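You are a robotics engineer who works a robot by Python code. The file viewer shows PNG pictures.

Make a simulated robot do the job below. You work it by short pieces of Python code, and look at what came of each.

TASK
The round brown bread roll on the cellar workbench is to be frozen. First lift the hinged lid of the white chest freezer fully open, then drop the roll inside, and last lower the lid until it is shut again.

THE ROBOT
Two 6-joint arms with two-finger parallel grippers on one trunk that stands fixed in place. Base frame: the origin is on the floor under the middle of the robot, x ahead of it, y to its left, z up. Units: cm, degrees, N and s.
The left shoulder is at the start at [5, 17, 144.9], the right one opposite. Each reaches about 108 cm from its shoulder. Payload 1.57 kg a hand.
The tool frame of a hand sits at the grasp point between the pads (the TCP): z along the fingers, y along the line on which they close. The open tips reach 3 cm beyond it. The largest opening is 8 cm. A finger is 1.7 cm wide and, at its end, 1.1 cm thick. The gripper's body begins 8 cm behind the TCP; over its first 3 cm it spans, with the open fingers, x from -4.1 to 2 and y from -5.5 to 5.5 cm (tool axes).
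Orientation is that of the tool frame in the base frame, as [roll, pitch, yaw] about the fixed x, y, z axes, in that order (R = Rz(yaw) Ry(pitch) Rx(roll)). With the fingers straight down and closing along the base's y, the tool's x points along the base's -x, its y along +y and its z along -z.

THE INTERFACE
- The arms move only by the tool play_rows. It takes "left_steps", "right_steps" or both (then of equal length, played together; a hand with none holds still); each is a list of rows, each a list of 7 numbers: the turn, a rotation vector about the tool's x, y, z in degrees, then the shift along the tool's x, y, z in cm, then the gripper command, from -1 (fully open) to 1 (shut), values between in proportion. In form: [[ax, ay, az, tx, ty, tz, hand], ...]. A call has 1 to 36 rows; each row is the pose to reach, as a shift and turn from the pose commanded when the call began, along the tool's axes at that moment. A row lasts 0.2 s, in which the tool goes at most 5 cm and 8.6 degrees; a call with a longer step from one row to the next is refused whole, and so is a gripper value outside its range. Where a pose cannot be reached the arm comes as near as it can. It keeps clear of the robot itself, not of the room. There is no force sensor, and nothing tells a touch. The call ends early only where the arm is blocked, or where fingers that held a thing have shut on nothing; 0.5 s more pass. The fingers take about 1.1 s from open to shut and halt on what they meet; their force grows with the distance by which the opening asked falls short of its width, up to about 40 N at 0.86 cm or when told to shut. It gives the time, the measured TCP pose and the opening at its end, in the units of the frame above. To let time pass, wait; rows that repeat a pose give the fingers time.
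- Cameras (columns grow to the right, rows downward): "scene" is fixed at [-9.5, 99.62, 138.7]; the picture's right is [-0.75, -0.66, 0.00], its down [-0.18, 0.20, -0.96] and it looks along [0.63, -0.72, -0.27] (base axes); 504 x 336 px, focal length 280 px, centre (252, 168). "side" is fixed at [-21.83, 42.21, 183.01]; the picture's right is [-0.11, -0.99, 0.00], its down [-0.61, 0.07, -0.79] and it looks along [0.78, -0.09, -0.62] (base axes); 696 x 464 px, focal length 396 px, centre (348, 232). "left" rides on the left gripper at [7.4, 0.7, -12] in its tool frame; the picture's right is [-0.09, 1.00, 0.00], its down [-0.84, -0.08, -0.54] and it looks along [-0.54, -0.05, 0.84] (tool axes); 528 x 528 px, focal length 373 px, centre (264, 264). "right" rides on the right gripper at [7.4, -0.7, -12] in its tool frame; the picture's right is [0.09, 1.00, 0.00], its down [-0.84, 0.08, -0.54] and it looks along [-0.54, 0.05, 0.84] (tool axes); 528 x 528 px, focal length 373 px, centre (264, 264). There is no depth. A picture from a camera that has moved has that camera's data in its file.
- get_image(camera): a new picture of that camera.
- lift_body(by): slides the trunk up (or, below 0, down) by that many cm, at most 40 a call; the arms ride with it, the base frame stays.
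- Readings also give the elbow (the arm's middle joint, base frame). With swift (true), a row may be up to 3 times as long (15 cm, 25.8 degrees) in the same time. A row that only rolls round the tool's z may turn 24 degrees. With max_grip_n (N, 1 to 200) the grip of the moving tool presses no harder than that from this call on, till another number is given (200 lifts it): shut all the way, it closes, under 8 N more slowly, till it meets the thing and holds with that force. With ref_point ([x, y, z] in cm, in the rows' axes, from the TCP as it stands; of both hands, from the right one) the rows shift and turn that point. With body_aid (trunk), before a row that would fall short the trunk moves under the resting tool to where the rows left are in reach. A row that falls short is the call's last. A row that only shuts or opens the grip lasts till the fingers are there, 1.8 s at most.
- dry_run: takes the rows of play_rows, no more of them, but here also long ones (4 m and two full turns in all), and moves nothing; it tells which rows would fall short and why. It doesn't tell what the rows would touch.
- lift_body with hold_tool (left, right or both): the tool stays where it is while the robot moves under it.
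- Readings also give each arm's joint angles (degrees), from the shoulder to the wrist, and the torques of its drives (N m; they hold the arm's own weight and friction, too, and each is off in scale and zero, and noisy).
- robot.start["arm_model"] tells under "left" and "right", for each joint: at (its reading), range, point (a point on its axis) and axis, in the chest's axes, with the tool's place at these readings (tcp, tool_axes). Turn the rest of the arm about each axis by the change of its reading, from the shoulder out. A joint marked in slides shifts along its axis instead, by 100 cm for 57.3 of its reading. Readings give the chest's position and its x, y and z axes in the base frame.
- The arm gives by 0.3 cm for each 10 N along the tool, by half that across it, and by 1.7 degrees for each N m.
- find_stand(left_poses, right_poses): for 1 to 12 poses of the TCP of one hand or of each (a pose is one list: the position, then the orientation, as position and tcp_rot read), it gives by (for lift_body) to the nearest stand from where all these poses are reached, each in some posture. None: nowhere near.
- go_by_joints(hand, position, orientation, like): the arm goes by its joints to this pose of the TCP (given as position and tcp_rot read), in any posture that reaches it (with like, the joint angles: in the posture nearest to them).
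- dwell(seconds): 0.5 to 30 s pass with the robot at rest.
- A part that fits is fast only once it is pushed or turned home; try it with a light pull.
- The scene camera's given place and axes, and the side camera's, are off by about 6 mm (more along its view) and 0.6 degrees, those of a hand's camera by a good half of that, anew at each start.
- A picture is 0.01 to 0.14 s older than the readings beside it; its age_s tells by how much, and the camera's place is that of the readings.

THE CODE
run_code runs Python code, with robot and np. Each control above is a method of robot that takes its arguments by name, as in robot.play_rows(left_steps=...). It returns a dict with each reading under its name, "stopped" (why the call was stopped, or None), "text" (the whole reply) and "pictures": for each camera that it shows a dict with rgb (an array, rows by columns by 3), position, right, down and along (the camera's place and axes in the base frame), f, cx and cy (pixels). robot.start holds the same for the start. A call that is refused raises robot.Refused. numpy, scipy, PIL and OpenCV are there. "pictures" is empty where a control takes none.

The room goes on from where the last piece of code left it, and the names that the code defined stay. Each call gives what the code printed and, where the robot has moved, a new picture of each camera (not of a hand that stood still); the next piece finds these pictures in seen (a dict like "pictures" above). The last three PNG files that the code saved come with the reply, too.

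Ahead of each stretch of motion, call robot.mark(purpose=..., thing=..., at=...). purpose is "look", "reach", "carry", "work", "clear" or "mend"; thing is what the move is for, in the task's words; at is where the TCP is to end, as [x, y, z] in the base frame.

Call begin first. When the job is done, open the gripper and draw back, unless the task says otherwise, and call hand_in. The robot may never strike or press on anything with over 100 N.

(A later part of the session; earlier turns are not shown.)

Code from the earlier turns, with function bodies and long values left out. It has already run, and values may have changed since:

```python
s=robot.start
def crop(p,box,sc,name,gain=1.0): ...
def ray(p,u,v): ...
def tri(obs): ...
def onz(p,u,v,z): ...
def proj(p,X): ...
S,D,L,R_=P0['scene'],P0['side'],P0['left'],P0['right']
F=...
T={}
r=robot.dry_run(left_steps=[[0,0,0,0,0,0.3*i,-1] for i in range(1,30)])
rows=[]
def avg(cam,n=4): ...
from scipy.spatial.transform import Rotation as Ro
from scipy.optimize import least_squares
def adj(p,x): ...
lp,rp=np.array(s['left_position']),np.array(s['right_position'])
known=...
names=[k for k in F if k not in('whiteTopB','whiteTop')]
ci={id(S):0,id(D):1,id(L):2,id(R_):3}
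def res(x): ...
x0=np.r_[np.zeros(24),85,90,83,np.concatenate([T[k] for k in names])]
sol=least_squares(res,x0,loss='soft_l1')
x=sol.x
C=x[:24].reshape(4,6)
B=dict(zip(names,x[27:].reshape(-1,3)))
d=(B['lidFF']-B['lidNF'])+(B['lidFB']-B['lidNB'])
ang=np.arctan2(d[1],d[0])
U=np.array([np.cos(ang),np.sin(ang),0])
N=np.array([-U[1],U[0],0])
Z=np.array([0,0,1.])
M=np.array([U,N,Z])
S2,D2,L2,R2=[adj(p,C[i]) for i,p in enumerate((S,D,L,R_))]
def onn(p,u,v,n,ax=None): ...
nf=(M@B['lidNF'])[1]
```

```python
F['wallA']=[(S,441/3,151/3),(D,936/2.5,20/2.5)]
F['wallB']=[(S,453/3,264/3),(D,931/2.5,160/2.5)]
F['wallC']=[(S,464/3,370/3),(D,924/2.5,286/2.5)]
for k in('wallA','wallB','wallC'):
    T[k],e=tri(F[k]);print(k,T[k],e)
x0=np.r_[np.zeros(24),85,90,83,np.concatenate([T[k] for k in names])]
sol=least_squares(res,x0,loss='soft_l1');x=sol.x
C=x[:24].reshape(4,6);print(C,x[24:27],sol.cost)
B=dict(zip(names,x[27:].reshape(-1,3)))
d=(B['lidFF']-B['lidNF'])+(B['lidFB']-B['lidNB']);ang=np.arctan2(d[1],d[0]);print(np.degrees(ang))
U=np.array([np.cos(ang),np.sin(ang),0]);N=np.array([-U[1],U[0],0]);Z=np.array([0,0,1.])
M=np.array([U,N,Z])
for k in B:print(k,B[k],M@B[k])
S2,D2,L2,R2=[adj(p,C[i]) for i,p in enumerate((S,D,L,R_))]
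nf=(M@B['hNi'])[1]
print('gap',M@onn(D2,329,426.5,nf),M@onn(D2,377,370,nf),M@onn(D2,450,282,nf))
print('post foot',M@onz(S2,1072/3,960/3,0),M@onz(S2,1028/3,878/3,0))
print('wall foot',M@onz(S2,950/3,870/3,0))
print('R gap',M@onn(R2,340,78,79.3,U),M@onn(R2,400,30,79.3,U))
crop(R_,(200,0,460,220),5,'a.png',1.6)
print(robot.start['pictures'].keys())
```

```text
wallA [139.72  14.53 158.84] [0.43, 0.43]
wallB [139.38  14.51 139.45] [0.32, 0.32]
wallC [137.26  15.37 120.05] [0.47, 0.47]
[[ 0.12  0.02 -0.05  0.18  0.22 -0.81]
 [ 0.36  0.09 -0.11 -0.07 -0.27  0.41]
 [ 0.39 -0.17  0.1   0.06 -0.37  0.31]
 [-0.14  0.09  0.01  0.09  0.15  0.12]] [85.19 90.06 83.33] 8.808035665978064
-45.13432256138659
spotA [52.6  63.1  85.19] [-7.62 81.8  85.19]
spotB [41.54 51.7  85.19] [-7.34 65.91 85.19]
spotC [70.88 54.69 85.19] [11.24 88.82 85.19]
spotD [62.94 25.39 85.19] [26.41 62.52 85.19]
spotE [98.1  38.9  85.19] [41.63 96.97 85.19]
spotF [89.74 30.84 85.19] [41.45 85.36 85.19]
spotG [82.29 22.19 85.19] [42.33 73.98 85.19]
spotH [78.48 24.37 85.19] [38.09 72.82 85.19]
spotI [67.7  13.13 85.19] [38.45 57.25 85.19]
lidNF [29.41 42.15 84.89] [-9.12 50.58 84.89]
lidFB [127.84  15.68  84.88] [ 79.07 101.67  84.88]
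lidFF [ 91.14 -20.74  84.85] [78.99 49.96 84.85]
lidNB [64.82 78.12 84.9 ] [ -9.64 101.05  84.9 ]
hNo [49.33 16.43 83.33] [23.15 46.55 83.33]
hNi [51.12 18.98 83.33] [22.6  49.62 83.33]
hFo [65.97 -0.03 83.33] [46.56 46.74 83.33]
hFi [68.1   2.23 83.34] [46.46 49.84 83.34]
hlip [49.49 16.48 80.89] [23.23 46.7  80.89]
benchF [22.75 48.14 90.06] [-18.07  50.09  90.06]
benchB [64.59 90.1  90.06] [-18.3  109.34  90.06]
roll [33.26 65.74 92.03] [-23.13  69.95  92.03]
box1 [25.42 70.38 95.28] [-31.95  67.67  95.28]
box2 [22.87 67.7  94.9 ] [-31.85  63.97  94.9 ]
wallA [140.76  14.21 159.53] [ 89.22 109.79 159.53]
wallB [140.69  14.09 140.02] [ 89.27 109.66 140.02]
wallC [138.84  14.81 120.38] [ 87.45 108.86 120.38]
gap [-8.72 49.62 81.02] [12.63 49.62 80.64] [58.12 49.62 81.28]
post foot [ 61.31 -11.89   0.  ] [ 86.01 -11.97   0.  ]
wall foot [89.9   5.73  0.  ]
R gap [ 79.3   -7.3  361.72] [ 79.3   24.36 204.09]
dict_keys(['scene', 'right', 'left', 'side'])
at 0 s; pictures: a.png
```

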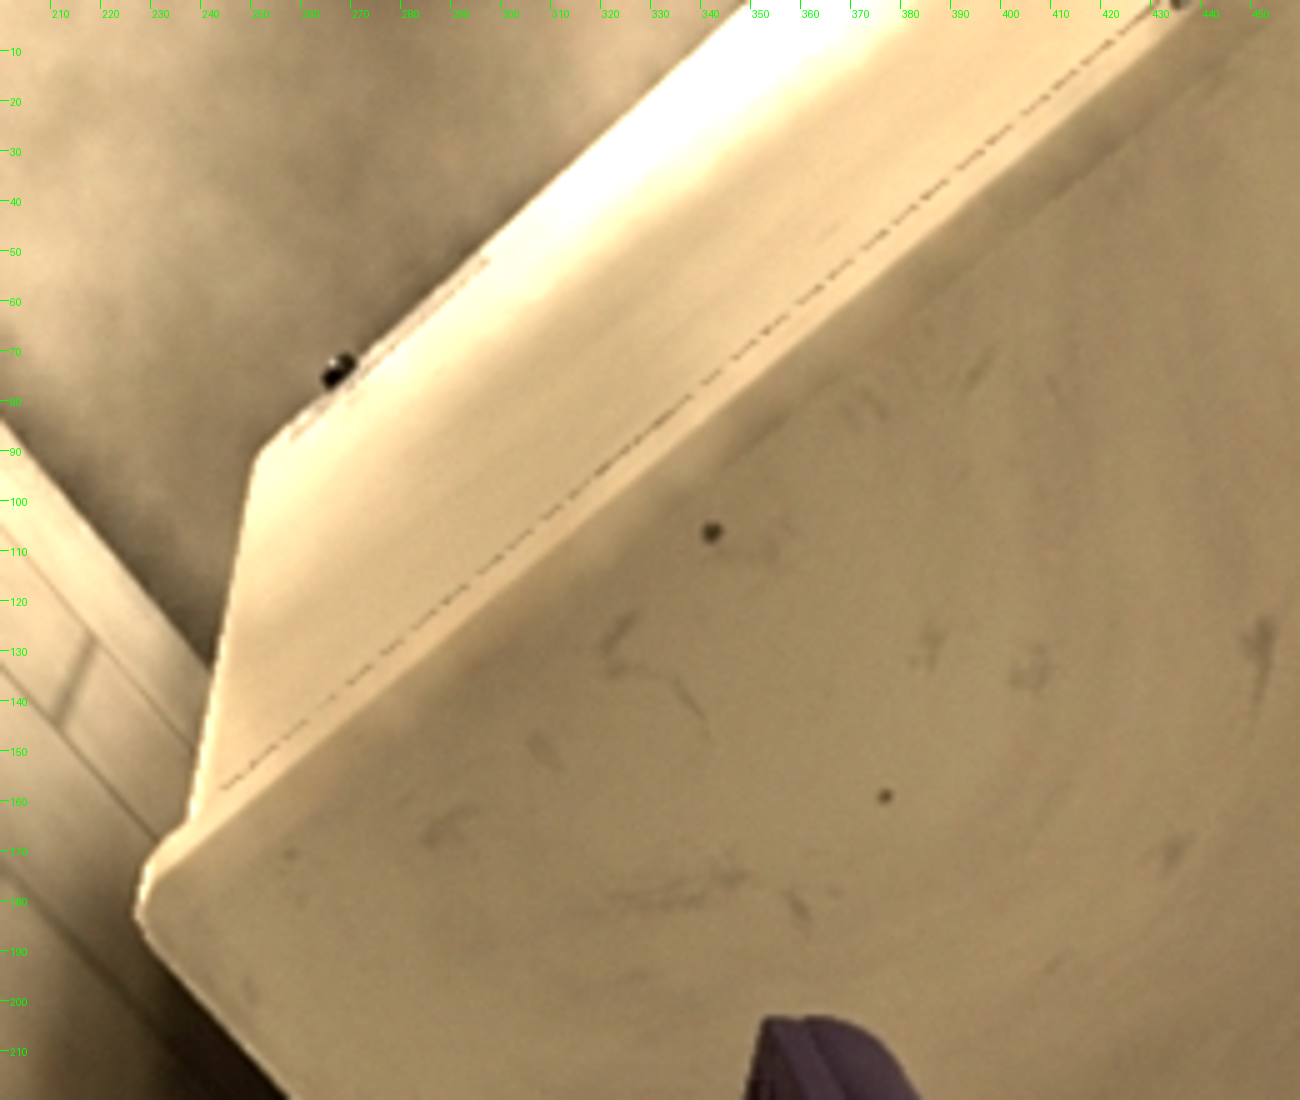

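```python
crop(S,(165,270,245,330),14,'a.png',1.0)
crop(D,(190,362,262,430),14,'b.png',1.0)
print(M@onn(S2,188,302,-23.1,U),M@onn(S2,228.3,298,-23.1,U),M@onn(S2,209,281,-23.1,U))
print(M@onz(D2,1033/2.5,945/2.5,131))
```

```text
[-23.1   74.67  91.53] [-23.1   65.37  92.13] [-23.1   69.63  96.96]
[-13.5   27.55 131.  ]
at 0 s; pictures: a.png, b.png
```

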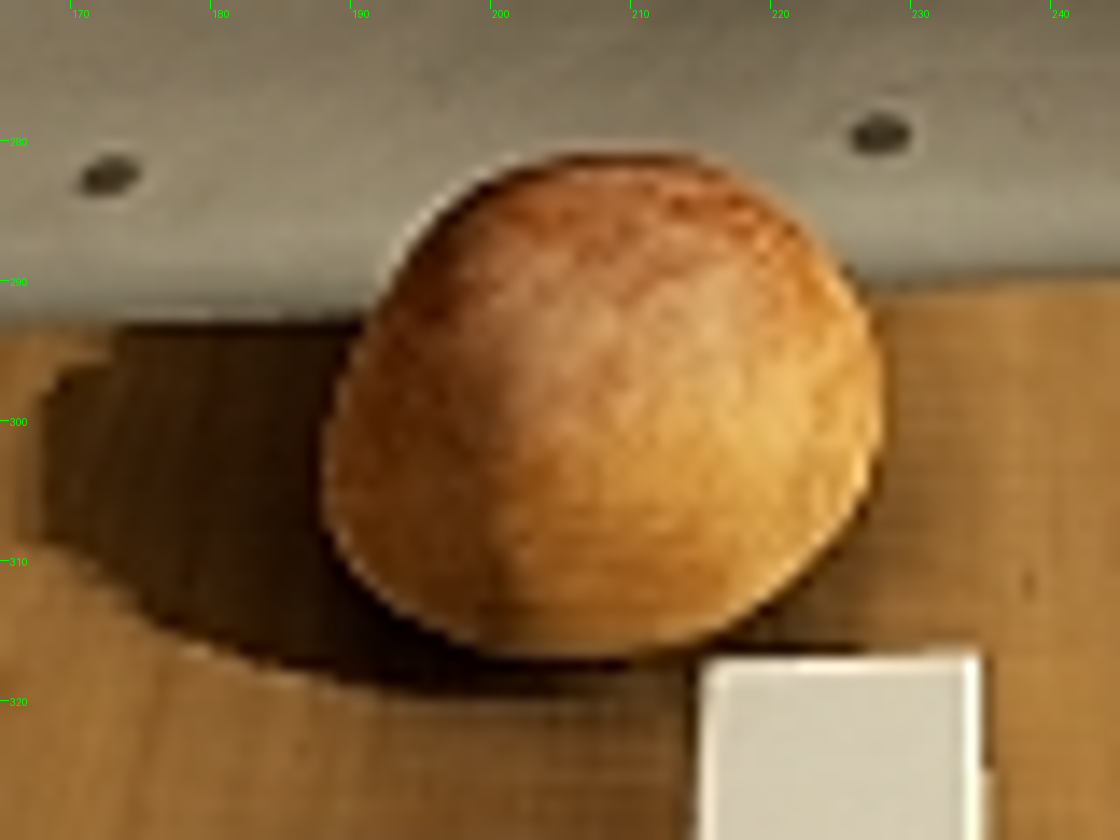

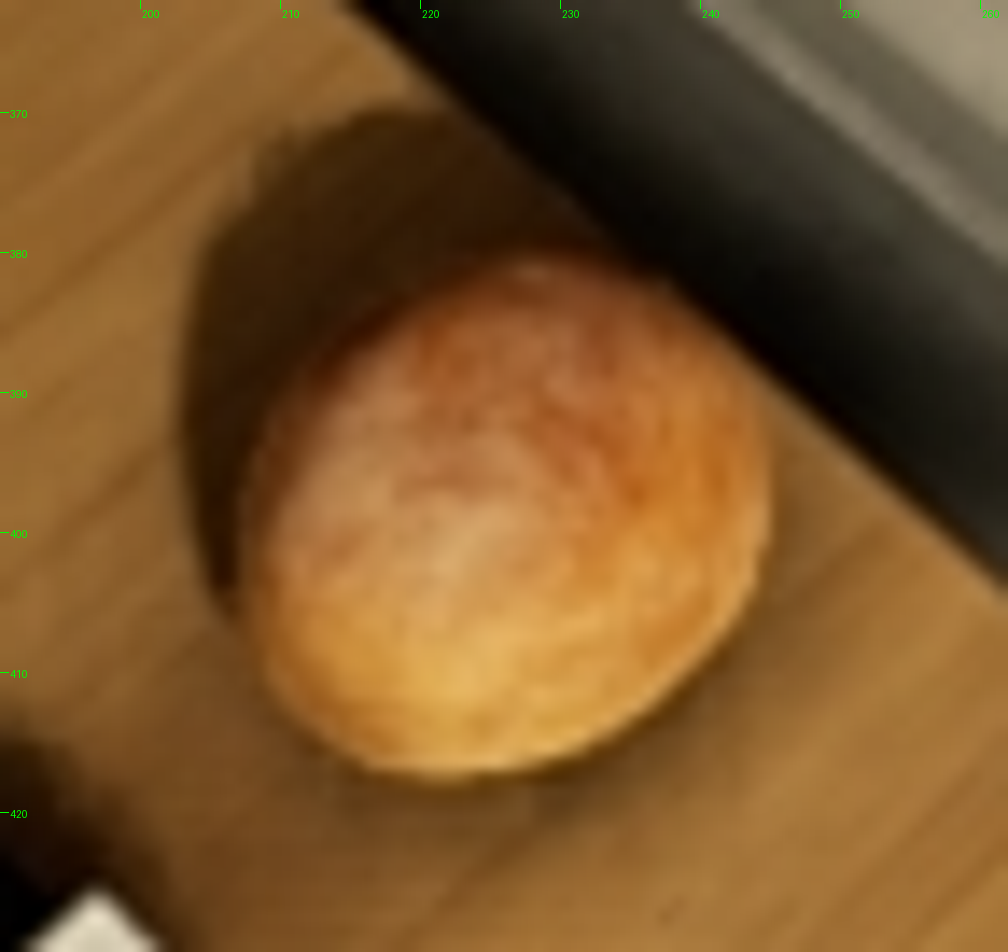

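```python
oS=np.array([(620,152),(680,153),(740,175),(800,225),(850,290),(878,360),(884,420),(868,490),(830,540),(770,600),(700,640),(620,658),(540,659),(470,647),(400,610),(350,565),(325,500),(326,430),(350,350),(385,290),(430,230),(490,183),(560,158)])/14+[165,270]
oD=np.array([(540,249),(600,255),(660,283),(715,325),(755,390),(773,470),(768,550),(745,620),(690,680),(620,735),(540,768),(450,783),(380,772),(320,740),(270,690),(243,620),(238,540),(255,470),(300,400),(360,338),(420,295),(480,263)])/14+[190,362]
def dome(x):
    cu,cn,a,b,ph,h1,h2=x
    t=np.linspace(0,2*np.pi,90)[:,None];e=np.linspace(-np.pi/2,np.pi/2,61)[None]
    X=a*np.cos(t)*np.cos(e);Y=b*np.sin(t)*np.cos(e);Zz=np.where(e>0,h2,h1)*np.sin(e)+0*t
    return np.stack([cu+X*np.cos(ph)-Y*np.sin(ph),cn+X*np.sin(ph)+Y*np.cos(ph),90.06+h1+Zz],-1).reshape(-1,3)@M
def projn(p,X):
    d=X-p['position'];z=d@p['along'];return np.stack([p['cx']+p['f']*(d@p['right'])/z,p['cy']+p['f']*(d@p['down'])/z],-1)
dirs=np.array([[np.cos(a),np.sin(a)] for a in np.linspace(0,2*np.pi,36,endpoint=False)]).T
def rr(x):
    X=dome(x);return np.concatenate([(projn(p,X)@dirs).max(0)-(o@dirs).max(0) for p,o in((S2,oS),(D2,oD))])
for ph in(0,.7,1.5):
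    q=least_squares(rr,[-23,70,4.5,4.2,ph,1.5,4],diff_step=1e-3);print(q.x,np.degrees(q.x[4]),q.cost)
```

```text
[-23.03  69.95   4.48   4.53   0.26   1.22   4.5 ] 15.08925521716927 4.776439877835778
[-23.03  69.95   4.47   4.53   0.47   1.22   4.51] 27.162158796157733 4.758406410379024
[-23.03  69.95   4.53   4.47   2.1    1.22   4.53] 120.2373353108909 4.766117076688511
at 0 s; pictures: none, as the robot has not moved
```

```python
SH={'left':np.array([5.05,17.,0]),'right':np.array([5.05,-17.,0])}
TL=22.0
R0=np.diag([-1.,1,-1])
def rot(ax,a): return Ro.from_rotvec(np.array(ax,float)*np.radians(a)).as_matrix()
def meas(r,h): return np.array(r[h+'_position']),Ro.from_euler('xyz',r[h+'_tcp_rot'],degrees=True).as_matrix()
ZW=144.8
cmd={'left':(np.array([79.3,17,ZW-TL]),R0.copy()),'right':(np.array([79.3,-17,ZW-TL]),R0.copy())}
def wrist(p,R): return p-TL*R[:,2]
def fromW(W,R): return (W+TL*R[:,2],R)
def fz(u,n,z): return np.array([u,n,z],float)@M
def rows_of(h,poses,g):
    p0,Rc=cmd[h];g=np.broadcast_to(g,len(poses))
    return [[float(v) for v in np.r_[Ro.from_matrix(Rc.T@R).as_rotvec(degrees=True),Rc.T@(p-p0),gi]] for (p,R),gi in zip(poses,g)]
def ease(n,k=0.25):
    t=(np.arange(n)+.5)/n;v=np.minimum(1,np.minimum(t,1-t)/k);return np.cumsum(v)/v.sum()
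def seg(a,b,n,k=.25):
    Wa,Wb=wrist(*a),wrist(*b);rv=Ro.from_matrix(a[1].T@b[1]).as_rotvec()
    return [fromW(Wa+(Wb-Wa)*t,a[1]@Ro.from_rotvec(rv*t).as_matrix()) for t in ease(n,k)]
def steps(h,poses):
    ps=[cmd[h]]+poses
    return max(np.linalg.norm(b[0]-a[0]) for a,b in zip(ps,ps[1:])),max(np.degrees(Ro.from_matrix(a[1].T@b[1]).magnitude()) for a,b in zip(ps,ps[1:]))
def show(r,h='left'):
    p,R=meas(r,h)
    print('stopped',r['stopped'],'t',r['clock'],'tcp',M@p,'err',M@(p-cmd[h][0]),'rot err',M@Ro.from_matrix(R@cmd[h][1].T).as_rotvec(degrees=True),'w',r[h+'_grip_width'])
    print('  q',r[h+'_joint angles'],'tau',r[h+'_joint torques'],'trunk',r['trunk travel left (down, up)'],r['chest position'])
def play(poses,g,right=None,**kw):
    global last
    a=dict(left_steps=rows_of('left',poses,g))
    if right is not None:a['right_steps']=rows_of('right',right,-1)
    t=robot.dry_run(**a)['text']
    if 'every row is in reach' not in t: raise RuntimeError(t)
    last=robot.play_rows(**a,**kw);cmd['left']=poses[-1]
    if right is not None:cmd['right']=right[-1]
    show(last)
    if last['stopped']: print(last['text']);raise RuntimeError('stopped')
    return last
def lift(by):
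    global ZW,last
    last=robot.lift_body(by=float(by));ZW+=by
    for h in cmd:cmd[h]=(cmd[h][0]+Z*by,cmd[h][1])
    show(last)
    if last['stopped']: print(last['text']);raise RuntimeError('stopped')
    return last
def Rpitch(phi): return rot(U,phi)@np.array([-U,Z,N]).T
print(M@Rpitch(-25))
Lp=seg(cmd['left'],fromW(fz(34.8,20,ZW),Rpitch(-25)),16)
ry=-22
Rp=seg(cmd['right'],fromW(SH['right']+42*np.array([np.cos(np.radians(ry)),np.sin(np.radians(ry)),0])+Z*ZW,rot(Z,ry)@R0),16)
print(steps('left',Lp),steps('right',Rp),M@Rp[-1][0],Lp[-1][0])
print(robot.dry_run(left_steps=rows_of('left',Lp,-1),right_steps=rows_of('right',Rp,-1))['text'])
```

```text
[[-1.    0.   -0.  ]
 [ 0.    0.42  0.91]
 [ 0.    0.91 -0.42]]
(np.float64(3.157369934479366), np.float64(6.474659280020212)) (np.float64(3.2212583797447936), np.float64(1.8333333333333344)) [ 54.23   8.09 122.8 ] [ 52.86   3.51 135.5 ]
every row is in reach
at 0 s; pictures: scene, side
```

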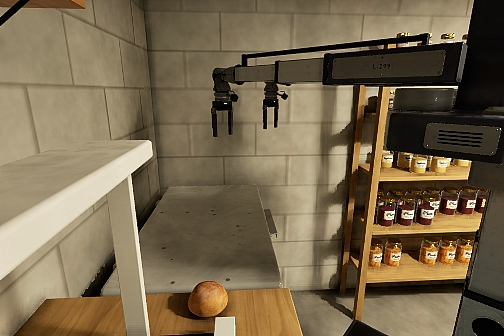

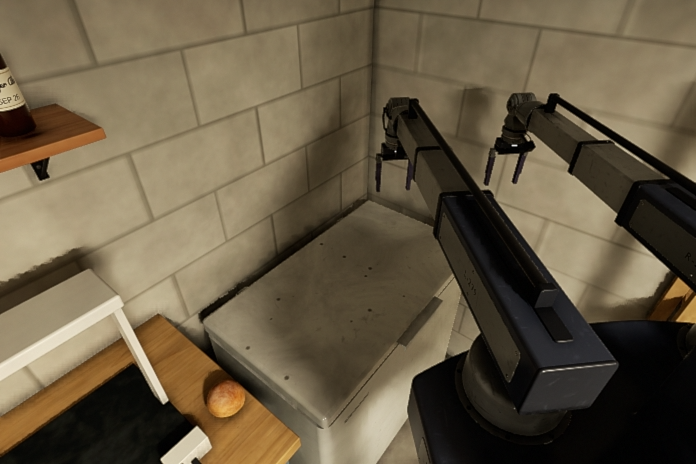

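```python
goal=fromW(fz(34.8,27.9,93.4),Rpitch(-25))[0]
robot.mark(purpose='reach',thing='handle of the freezer lid',at=[float(v) for v in goal])
e=ease(16)
Lp2=[(p-Z*.15*t,R) for (p,R),t in zip(Lp,e)];Rp2=[(p-Z*.15*t,R) for (p,R),t in zip(Rp,e)]
r=play(Lp2,-1,Rp2);show(r,'right');print(r['pictures'].keys())
```

```text
stopped None t 4.5 tcp [ 34.75  39.76 135.6 ] err [-0.05 -0.17  0.25] rot err [-0.   -0.   -0.17] w 7.99
  q [-39.3, 0.0, 0.5, 1.4, -64.8, -84.7, -2.5] tau [0.27, -0.06, -0.16, -0.18, -0.82, 0.07, 0.0] trunk [-95.4, 1.6] [0.18, -0.06, 144.81]
stopped None t 4.5 tcp [ 54.24   8.07 122.76] err [ 0.   -0.02  0.11] rot err [-0.08  0.18  0.1 ] w 8.0
  q [21.9, 0.0, 0.1, 1.1, -0.1, -90.2, 0.0] tau [-0.46, -0.01, -0.11, -0.35, 0.02, -0.02, 0.01] trunk [-95.4, 1.6] [0.18, -0.06, 144.81]
dict_keys([])
at 4 s; pictures: scene, right, left, side
```

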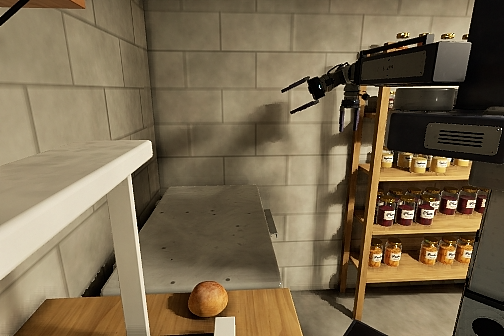

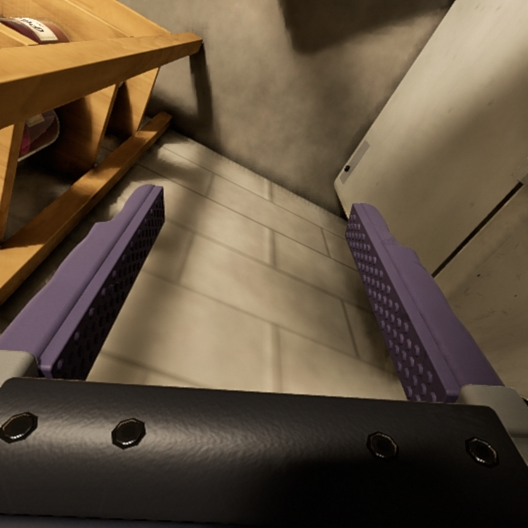

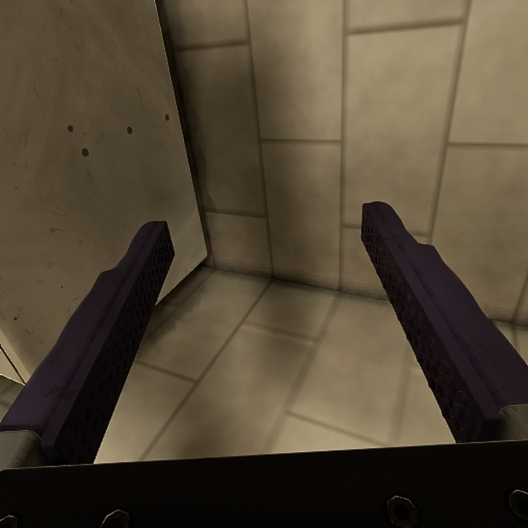

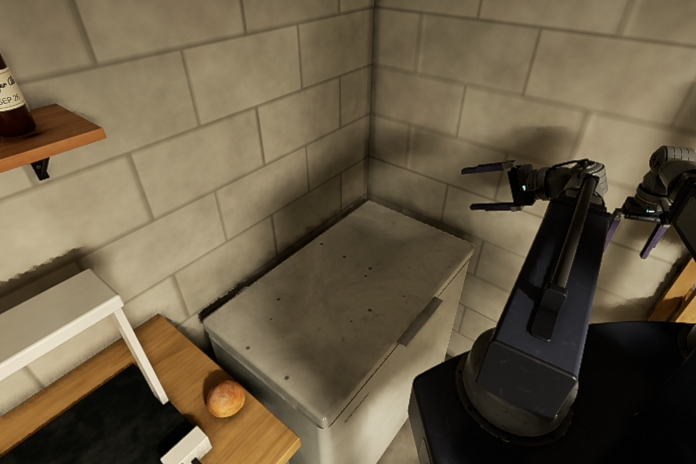

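```python
def img(c): return robot.get_image(camera=c)['pictures'][c]
V={'a':dict(seen)}
lift(-40)
V['b']={c:img(c) for c in('left','right','scene','side')};rb=last
lift(-11.4)
V['c']={c:img(c) for c in('left','right','scene','side')};rc=last
crop(V['b']['left'],(0,0,528,528),2,'a.png',1.5)
crop(V['c']['left'],(0,0,528,528),2,'b.png',1.5)
```

```text
stopped None t 9.4 tcp [34.68 39.93 95.5 ] err [-0.12 -0.    0.15] rot err [-0.   -0.   -0.17] w 7.99
  q [-39.4, 0.0, 0.5, 1.4, -64.9, -84.7, -2.5] tau [0.46, -0.03, -0.05, -0.14, -0.71, 0.09, -0.03] trunk [-55.4, 41.6] [-0.02, -0.03, 104.73]
stopped None t 11.2 tcp [34.8  39.9  84.03] err [ 0.   -0.04  0.08] rot err [-0.1   0.   -0.17] w 7.99
  q [-39.2, 0.0, 0.5, 1.4, -64.8, -84.6, -2.5] tau [0.48, 0.05, -0.13, -0.14, -0.68, 0.06, -0.02] trunk [-44.0, 53.0] [0.01, -0.02, 93.52]
at 11 s; pictures: scene, right, left, side, a.png, b.png
```

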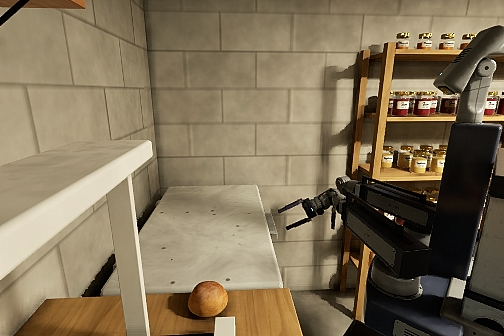

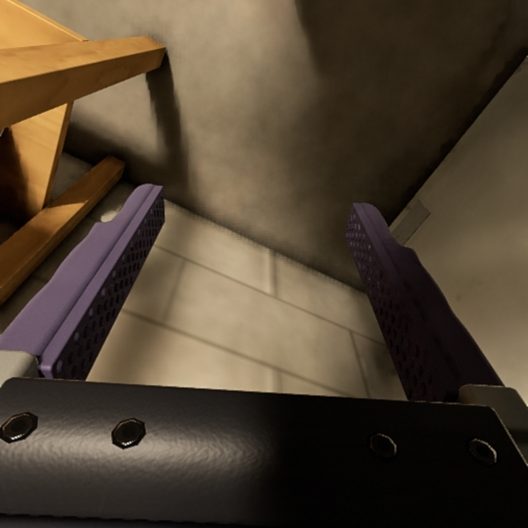

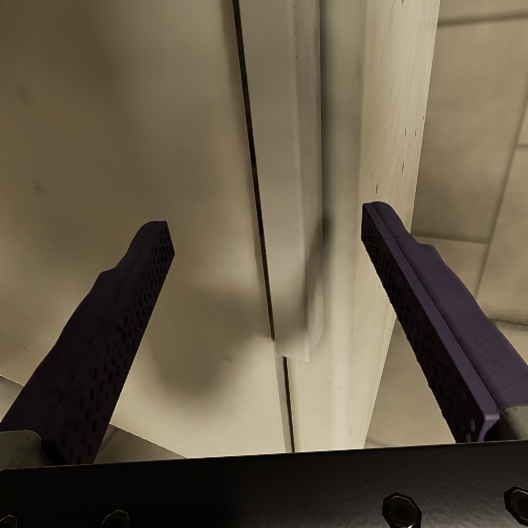

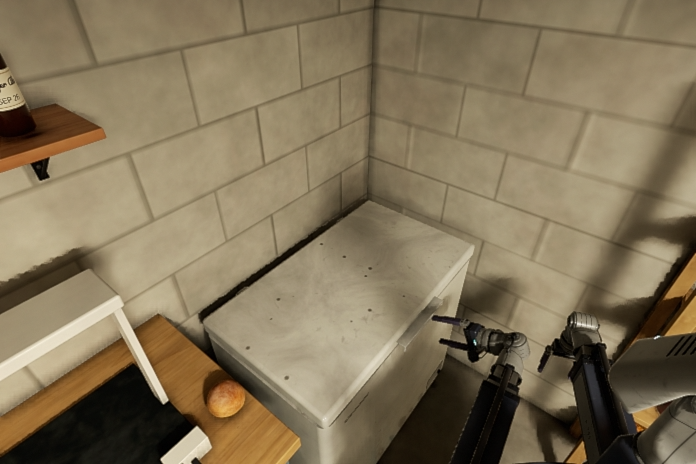

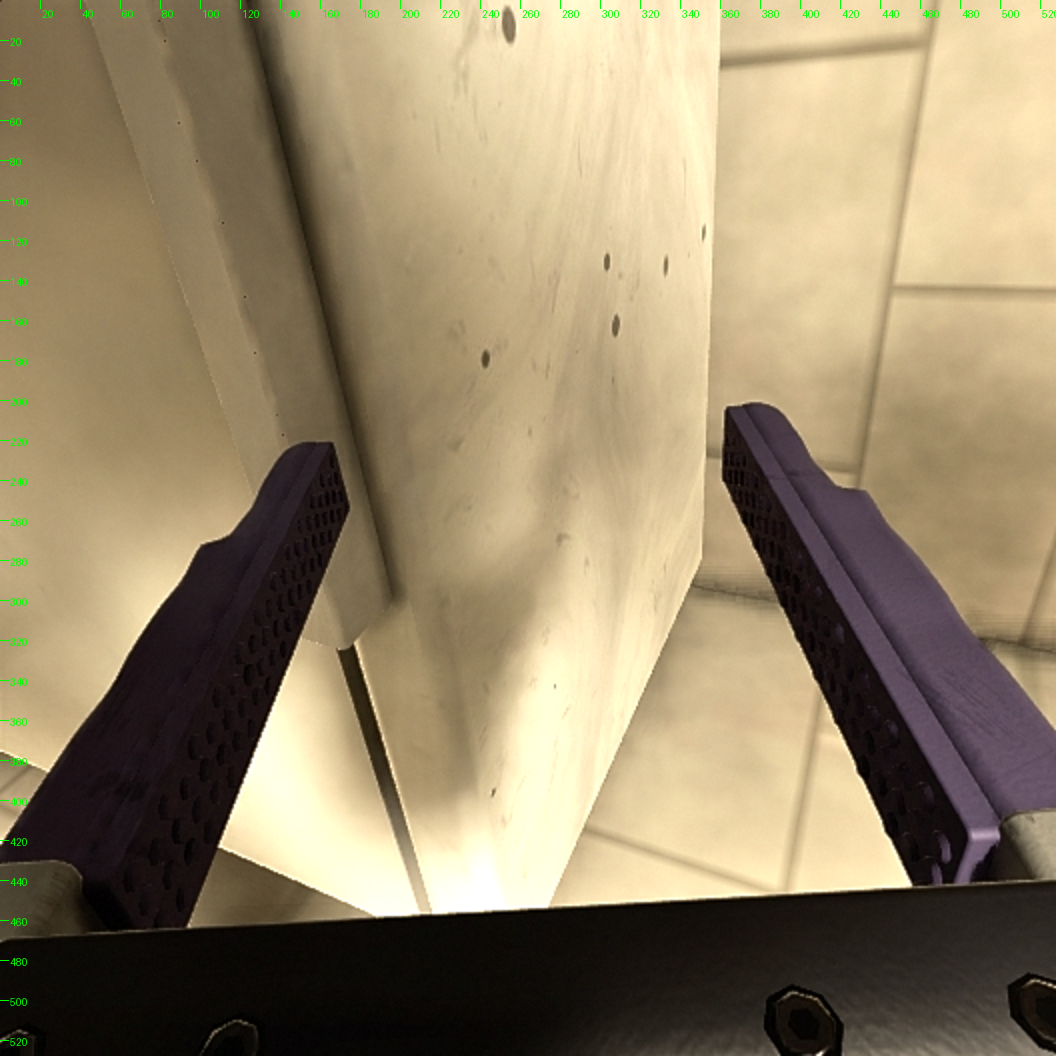

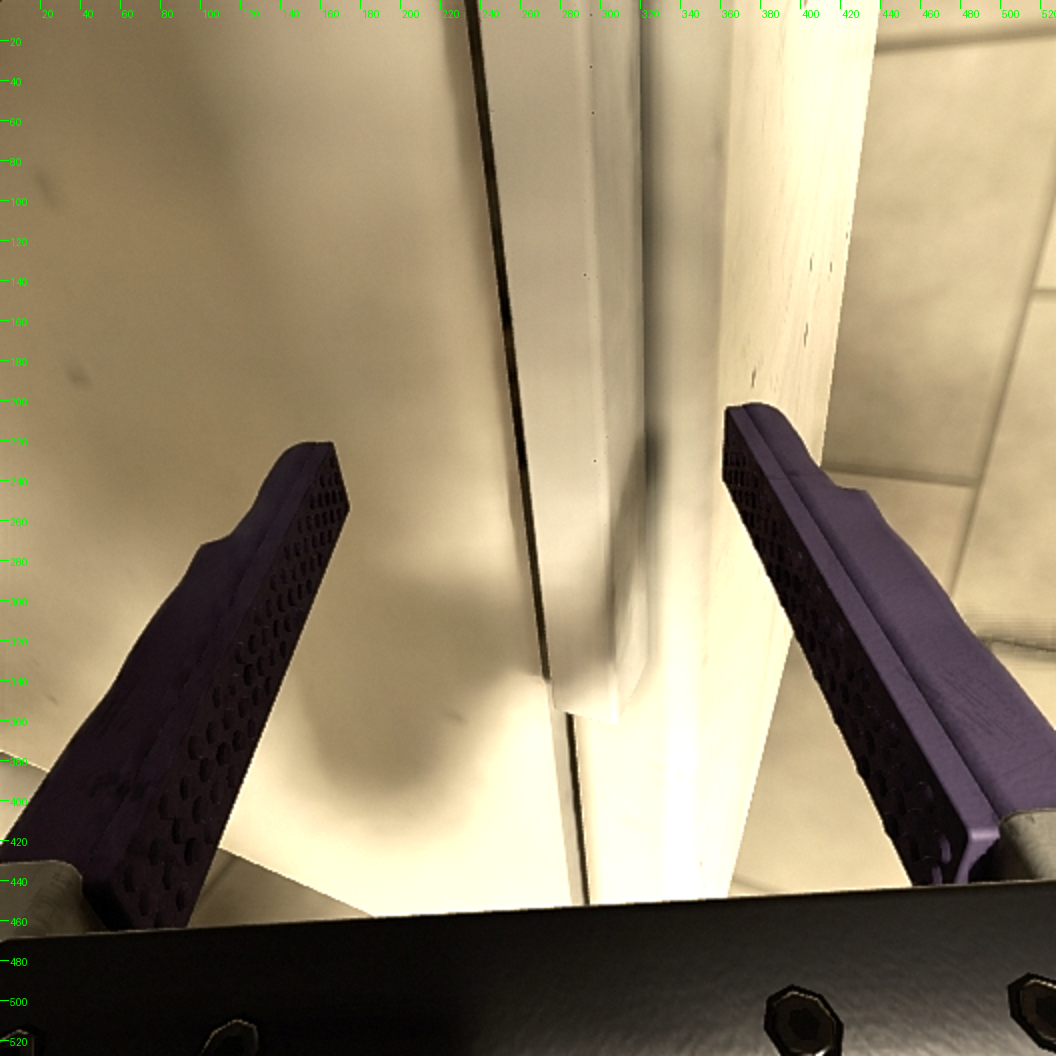

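```python
Lb,Lc,La=V['b']['left'],V['c']['left'],V['a']['left']
obs=[(Lb,'spotI',243,179.5),(Lb,'spotH',308,162.7),(Lb,'spotG',303.5,131),(Lb,'spotD',254.7,12),(Lb,'spotF',333,133),(Lb,'spotE',352,116)]
for p,k,u,v in obs:print(k,proj(adj(p,C[2]),B[k]),u,v)
for k in('spotE','spotF','spotG','spotH'):print(k,proj(adj(La,C[2]),B[k]))
p,R=meas(rc,'left')
for t in([.85,4,3],[-.85,4,3],[.85,-4,3],[-.85,-4,3]):print(t,proj(Lc,p+R@t),proj(adj(Lc,C[2]),p+R@t))
def line2(obs):
    A=[];b=[]
    for p,u,v in obs:
        o,d=ray(p,u,v);o=(M@o)[1:];d=(M@d)[1:];d/=np.linalg.norm(d);nn=np.array([-d[1],d[0]]);A.append(nn);b.append(nn@o)
    return np.linalg.lstsq(np.array(A),np.array(b),rcond=None)[0]
b2,c2=adj(Lb,C[2]),adj(Lc,C[2])
print('lip bottom',line2([(b2,100,170),(c2,263,220)]))
print('lip top',line2([(b2,127.5,176),(c2,303,200)]))
print('handle root',line2([(b2,160,160),(c2,321.5,120)]))
print('lid bottom',line2([(b2,197,390),(c2,291,400)]))
print('rim',line2([(b2,190,390),(c2,281,400)]))
crop(Lc,(230,300,400,460),6,'a.png',1.0)
crop(Lb,(130,280,300,460),6,'b.png',1.0)
```

```text
spotI [244.33 179.77] 243 179.5
spotH [304.15 130.52] 308 162.7
spotG [308.52 162.54] 303.5 131
spotD [255.71  15.2 ] 254.7 12
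spotF [333.72 132.24] 333 133
spotE [352.74 115.91] 352 116
spotE [168.81 117.31]
spotF [131.62 129.97]
spotG [ 87.39 152.11]
spotH [ 72.77 128.13]
[0.85, 4, 3] [354.03 192.9 ] [355.23 202.65]
[-0.85, 4, 3] [352.61 227.99] [353.89 237.96]
[0.85, -4, 3] [171.55 208.66] [169.4  218.89]
[-0.85, -4, 3] [179.77 242.11] [177.94 252.49]
lip bottom [46.36 80.81]
lip top [46.13 83.33]
handle root [49.37 83.31]
lid bottom [50.18 79.7 ]
rim [50.17 78.63]
at 11 s; pictures: a.png, b.png
```

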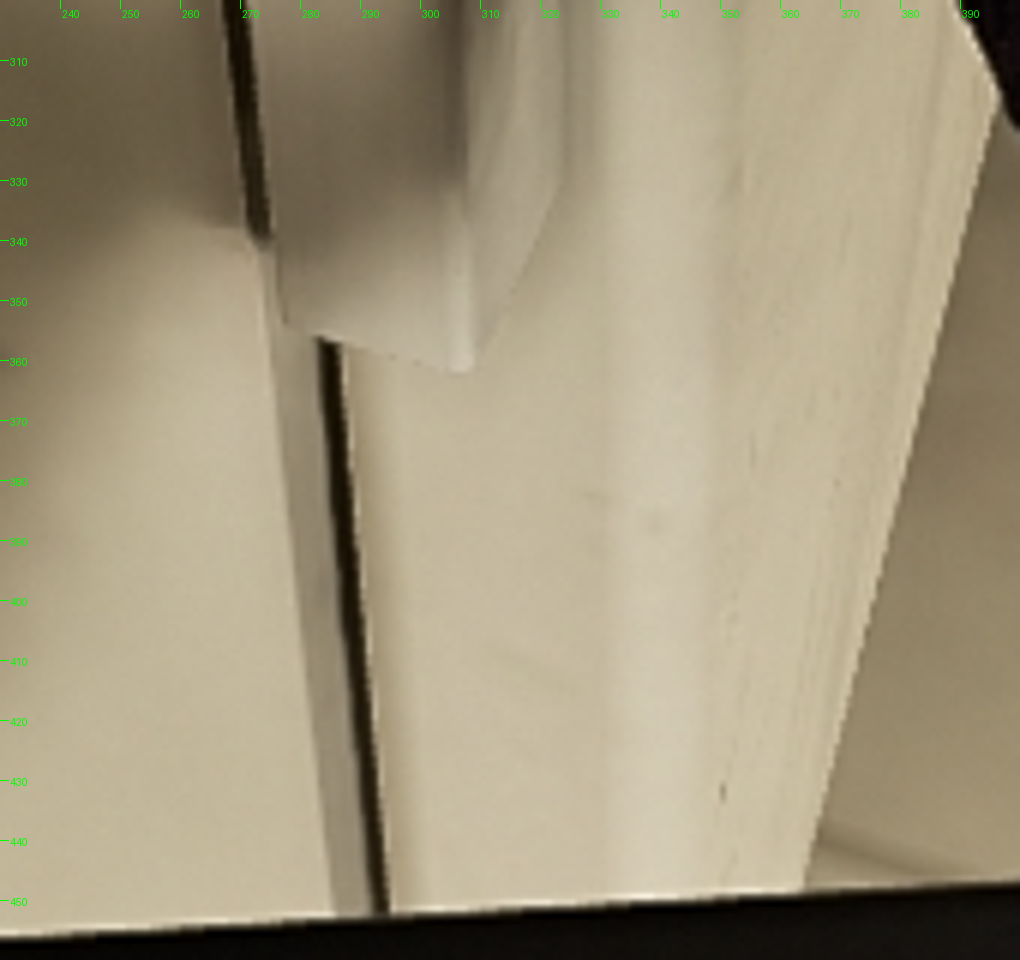

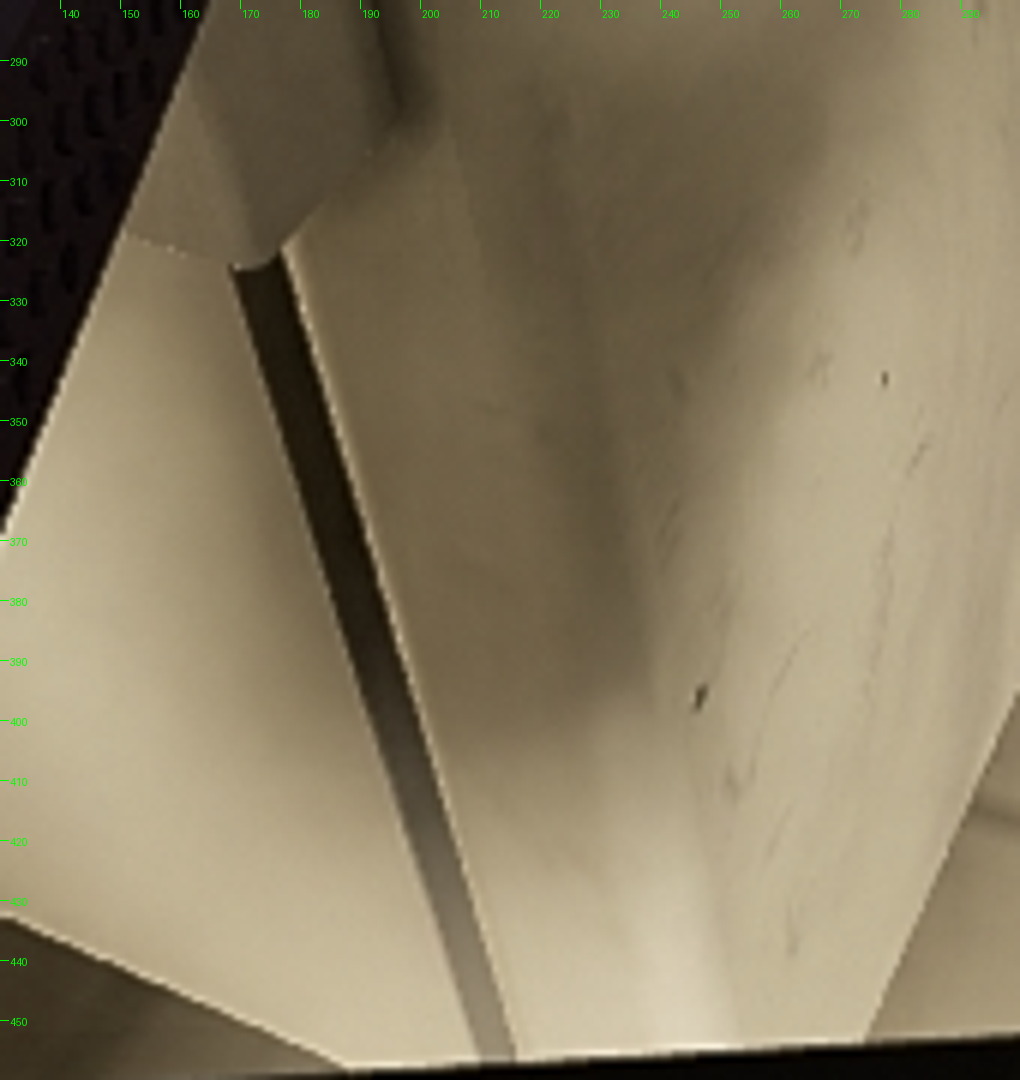

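```python
r=play(seg(cmd['left'],fromW(fz(34.8,28.15,ZW),Rpitch(-25.5)),7,.4),-1)
V['d']={c:img(c) for c in('left',)}
crop(V['d']['left'],(0,0,528,528),2,'a.png',1.5)
```

```text
stopped None t 13.2 tcp [34.74 47.9  84.16] err [-0.06 -0.1   0.23] rot err [0.1  0.1  0.13] w 7.99
  q [-29.1, 0.0, 1.0, 1.9, -63.7, -75.6, -7.1] tau [-0.51, 0.0, -0.21, -0.1, -0.77, 0.09, 0.01] trunk [-44.0, 53.0] [0.02, -0.01, 93.52]
at 13 s; pictures: scene, left, side, a.png
```

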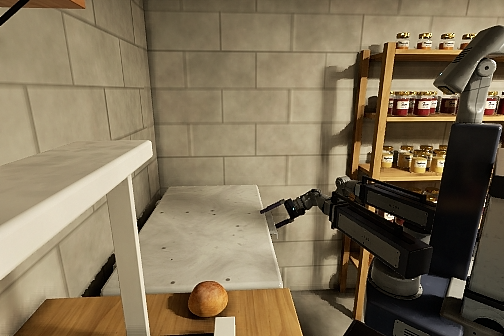

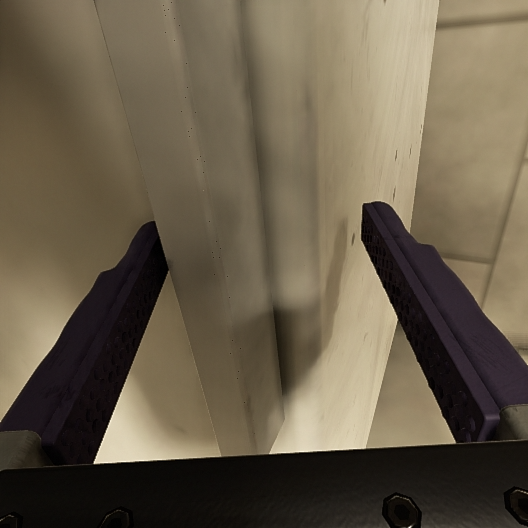

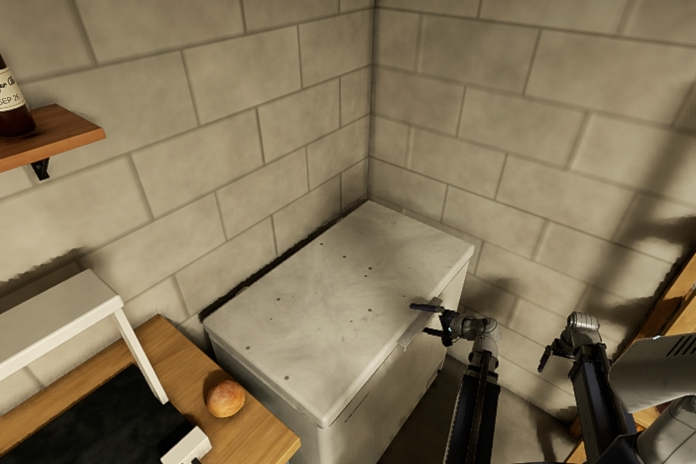

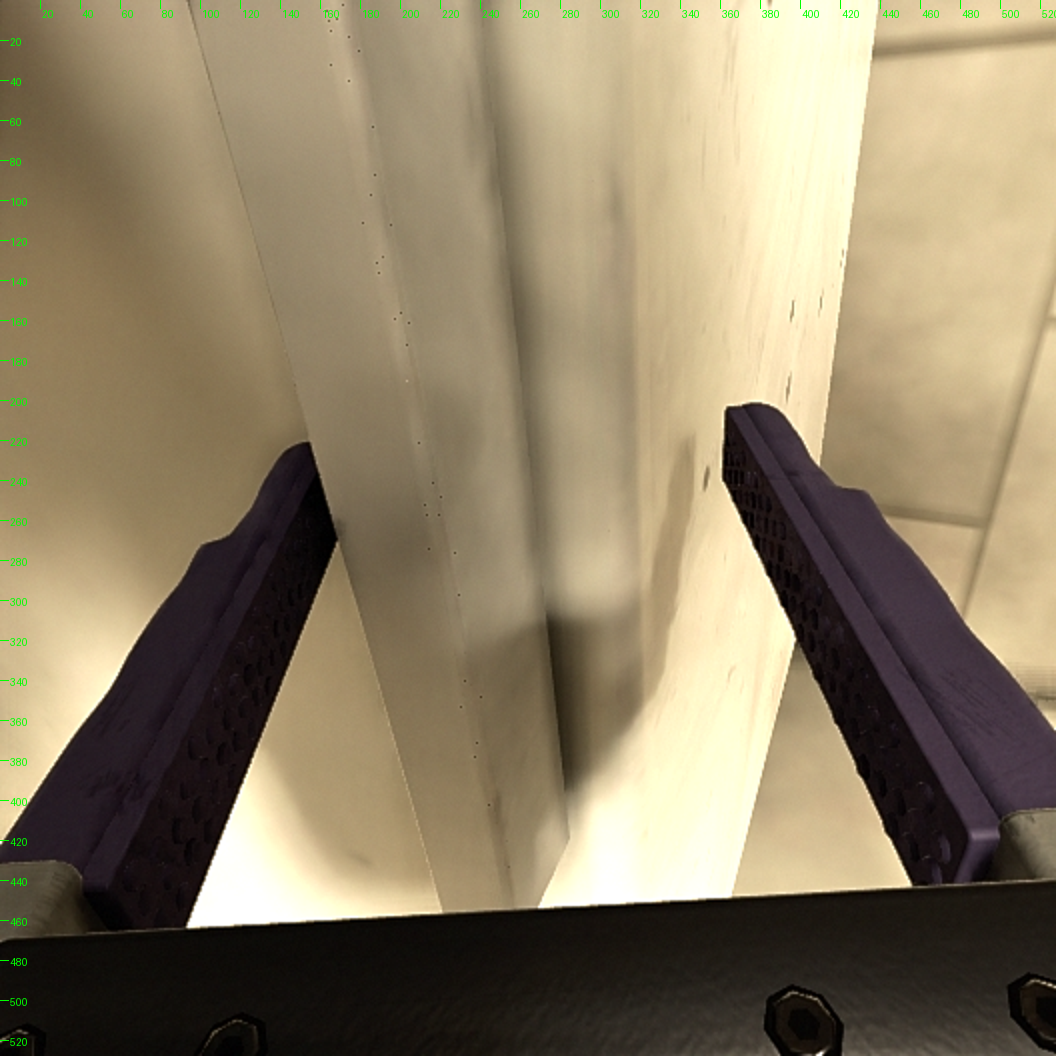

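```python
d2=adj(V['d']['left'],C[2])
print('lip bottom',line2([(b2,100,170),(c2,263,220),(d2,155,221),(d2,168.5,270)]),line2([(c2,263,220),(d2,155,221),(d2,168.5,270)]))
print('lip top',line2([(b2,127.5,176),(c2,303,200),(d2,212,220)]))
print('root',line2([(b2,160,160),(c2,321.5,120),(d2,264,220)]))
p,R=meas(last,'left')
print('lower tip',M@(p+R@[0,-4,3]),'upper',M@(p+R@[0,4,3]))
```

```text
lip bottom [46.36 80.81] [46.35 80.82]
lip top [46.16 83.34]
root [49.36 83.38]
lower tip [34.73 48.9  79.26] upper [34.73 52.33 86.49]
at 13 s; pictures: none, as the robot has not moved
```

```python
robot.mark(purpose='work',thing='lid of the chest freezer (lift it open)',at=[float(v) for v in cmd['left'][0]+Z*5])
r=lift(5)
V['e']={c:img(c) for c in('left','side')}
crop(V['e']['side'],(370,270,520,380),7,'a.png',1.5)
```

```text
stopped None t 14.4 tcp [34.71 47.79 89.12] err [-0.09 -0.22  0.19] rot err [ 0.3  -0.   -0.07] w 7.99
  q [-29.1, 0.0, 1.0, 1.9, -63.9, -75.5, -7.1] tau [-0.41, 0.01, 0.3, 0.15, -0.66, 0.01, -0.04] trunk [-49.0, 48.0] [0.05, -0.03, 98.47]
at 14 s; pictures: scene, right, left, side, a.png
```

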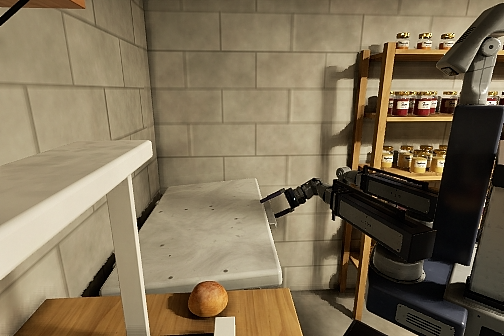

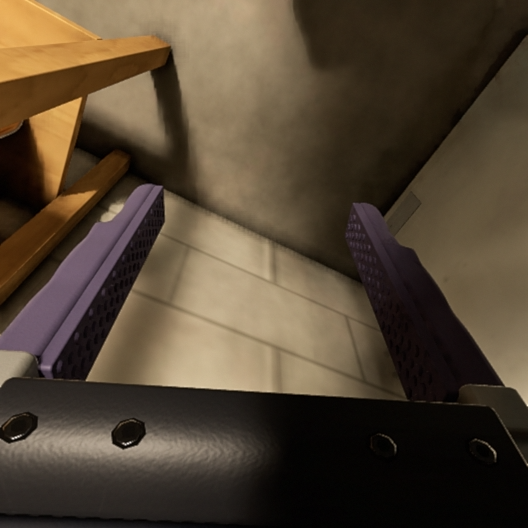

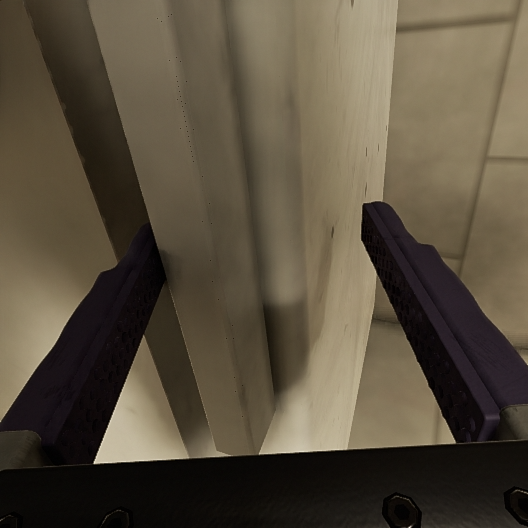

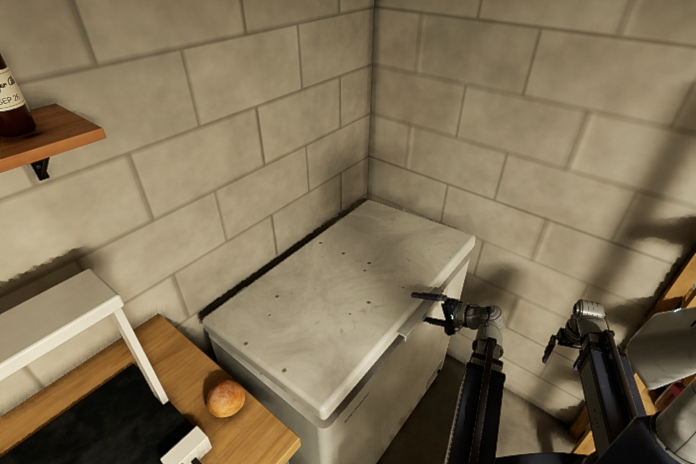

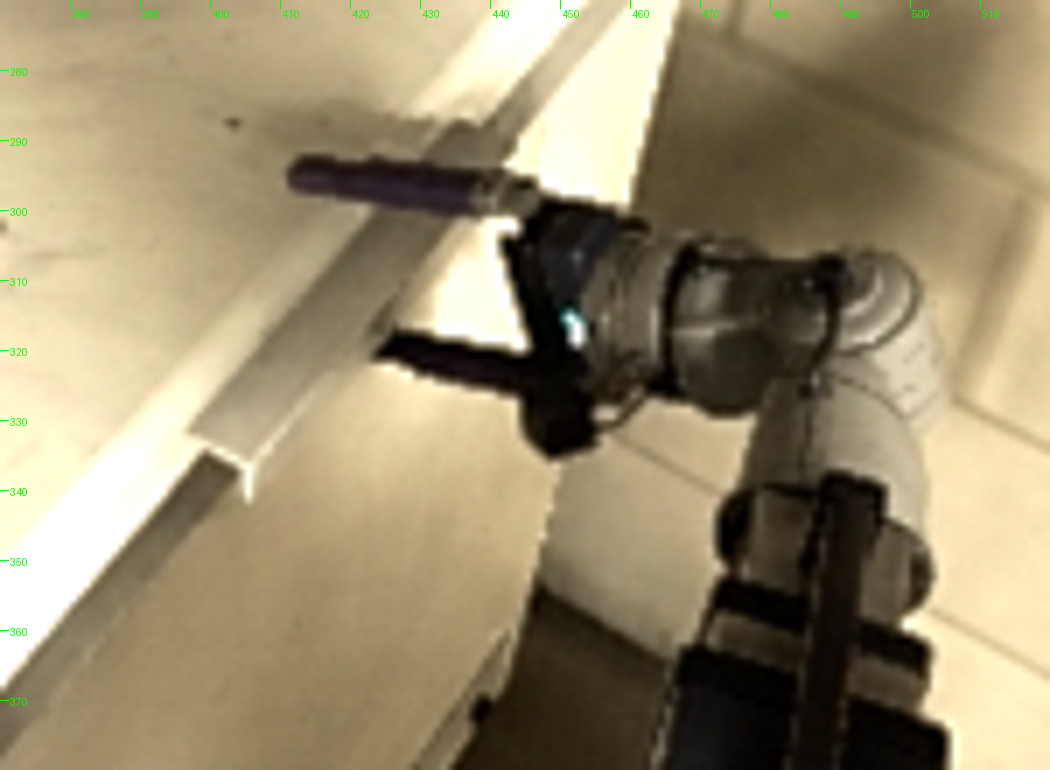

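```python
from scipy.interpolate import PchipInterpolator as PI
def npath(keys,n,u=34.8,k=.25,ts=None):
    keys=np.array(keys,float);f=PI(np.linspace(0,1,len(keys)) if ts is None else ts,keys)
    return [fromW(fz(u,f(t)[0],ZW),Rpitch(f(t)[1])) for t in ease(n,k)]
ps=npath([(28.15,-25.5),(31.5,-26.2),(33.0,-14)],10)
robot.mark(purpose='work',thing='lid of the chest freezer (lift it open)',at=[float(v) for v in ps[-1][0]+Z*14])
r=play(ps,-1)
V['f']={c:img(c) for c in('left','side','scene')}
tq=r['left_joint torques']
if abs(tq[0])<4 and abs(tq[4])<4:
    r=lift(14)
    V['g']={c:img(c) for c in('left','side','scene')}
crop(V['f']['left'],(0,0,528,528),2,'a.png',1.5)
```

```text
stopped None t 16.7 tcp [34.73 54.01 92.97] err [-0.07 -0.33 -0.11] rot err [-0.3  -0.1   0.03] w 7.99
  q [-23.4, 0.0, 1.4, 2.3, -74.6, -68.8, -5.5] tau [3.49, -0.01, 2.8, 2.37, -2.27, 0.37, 0.05] trunk [-49.0, 48.0] [0.07, -0.04, 98.45]
stopped None t 18.9 tcp [ 34.78  54.09 107.09] err [-0.02 -0.26  0.01] rot err [-0.   -0.1  -0.07] w 7.99
  q [-23.3, 0.0, 1.4, 2.3, -75.1, -68.7, -5.5] tau [-0.39, 0.04, -0.19, -0.17, -0.81, -0.01, 0.03] trunk [-63.0, 34.0] [-0.0, -0.08, 112.38]
at 19 s; pictures: scene, right, left, side, a.png
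```

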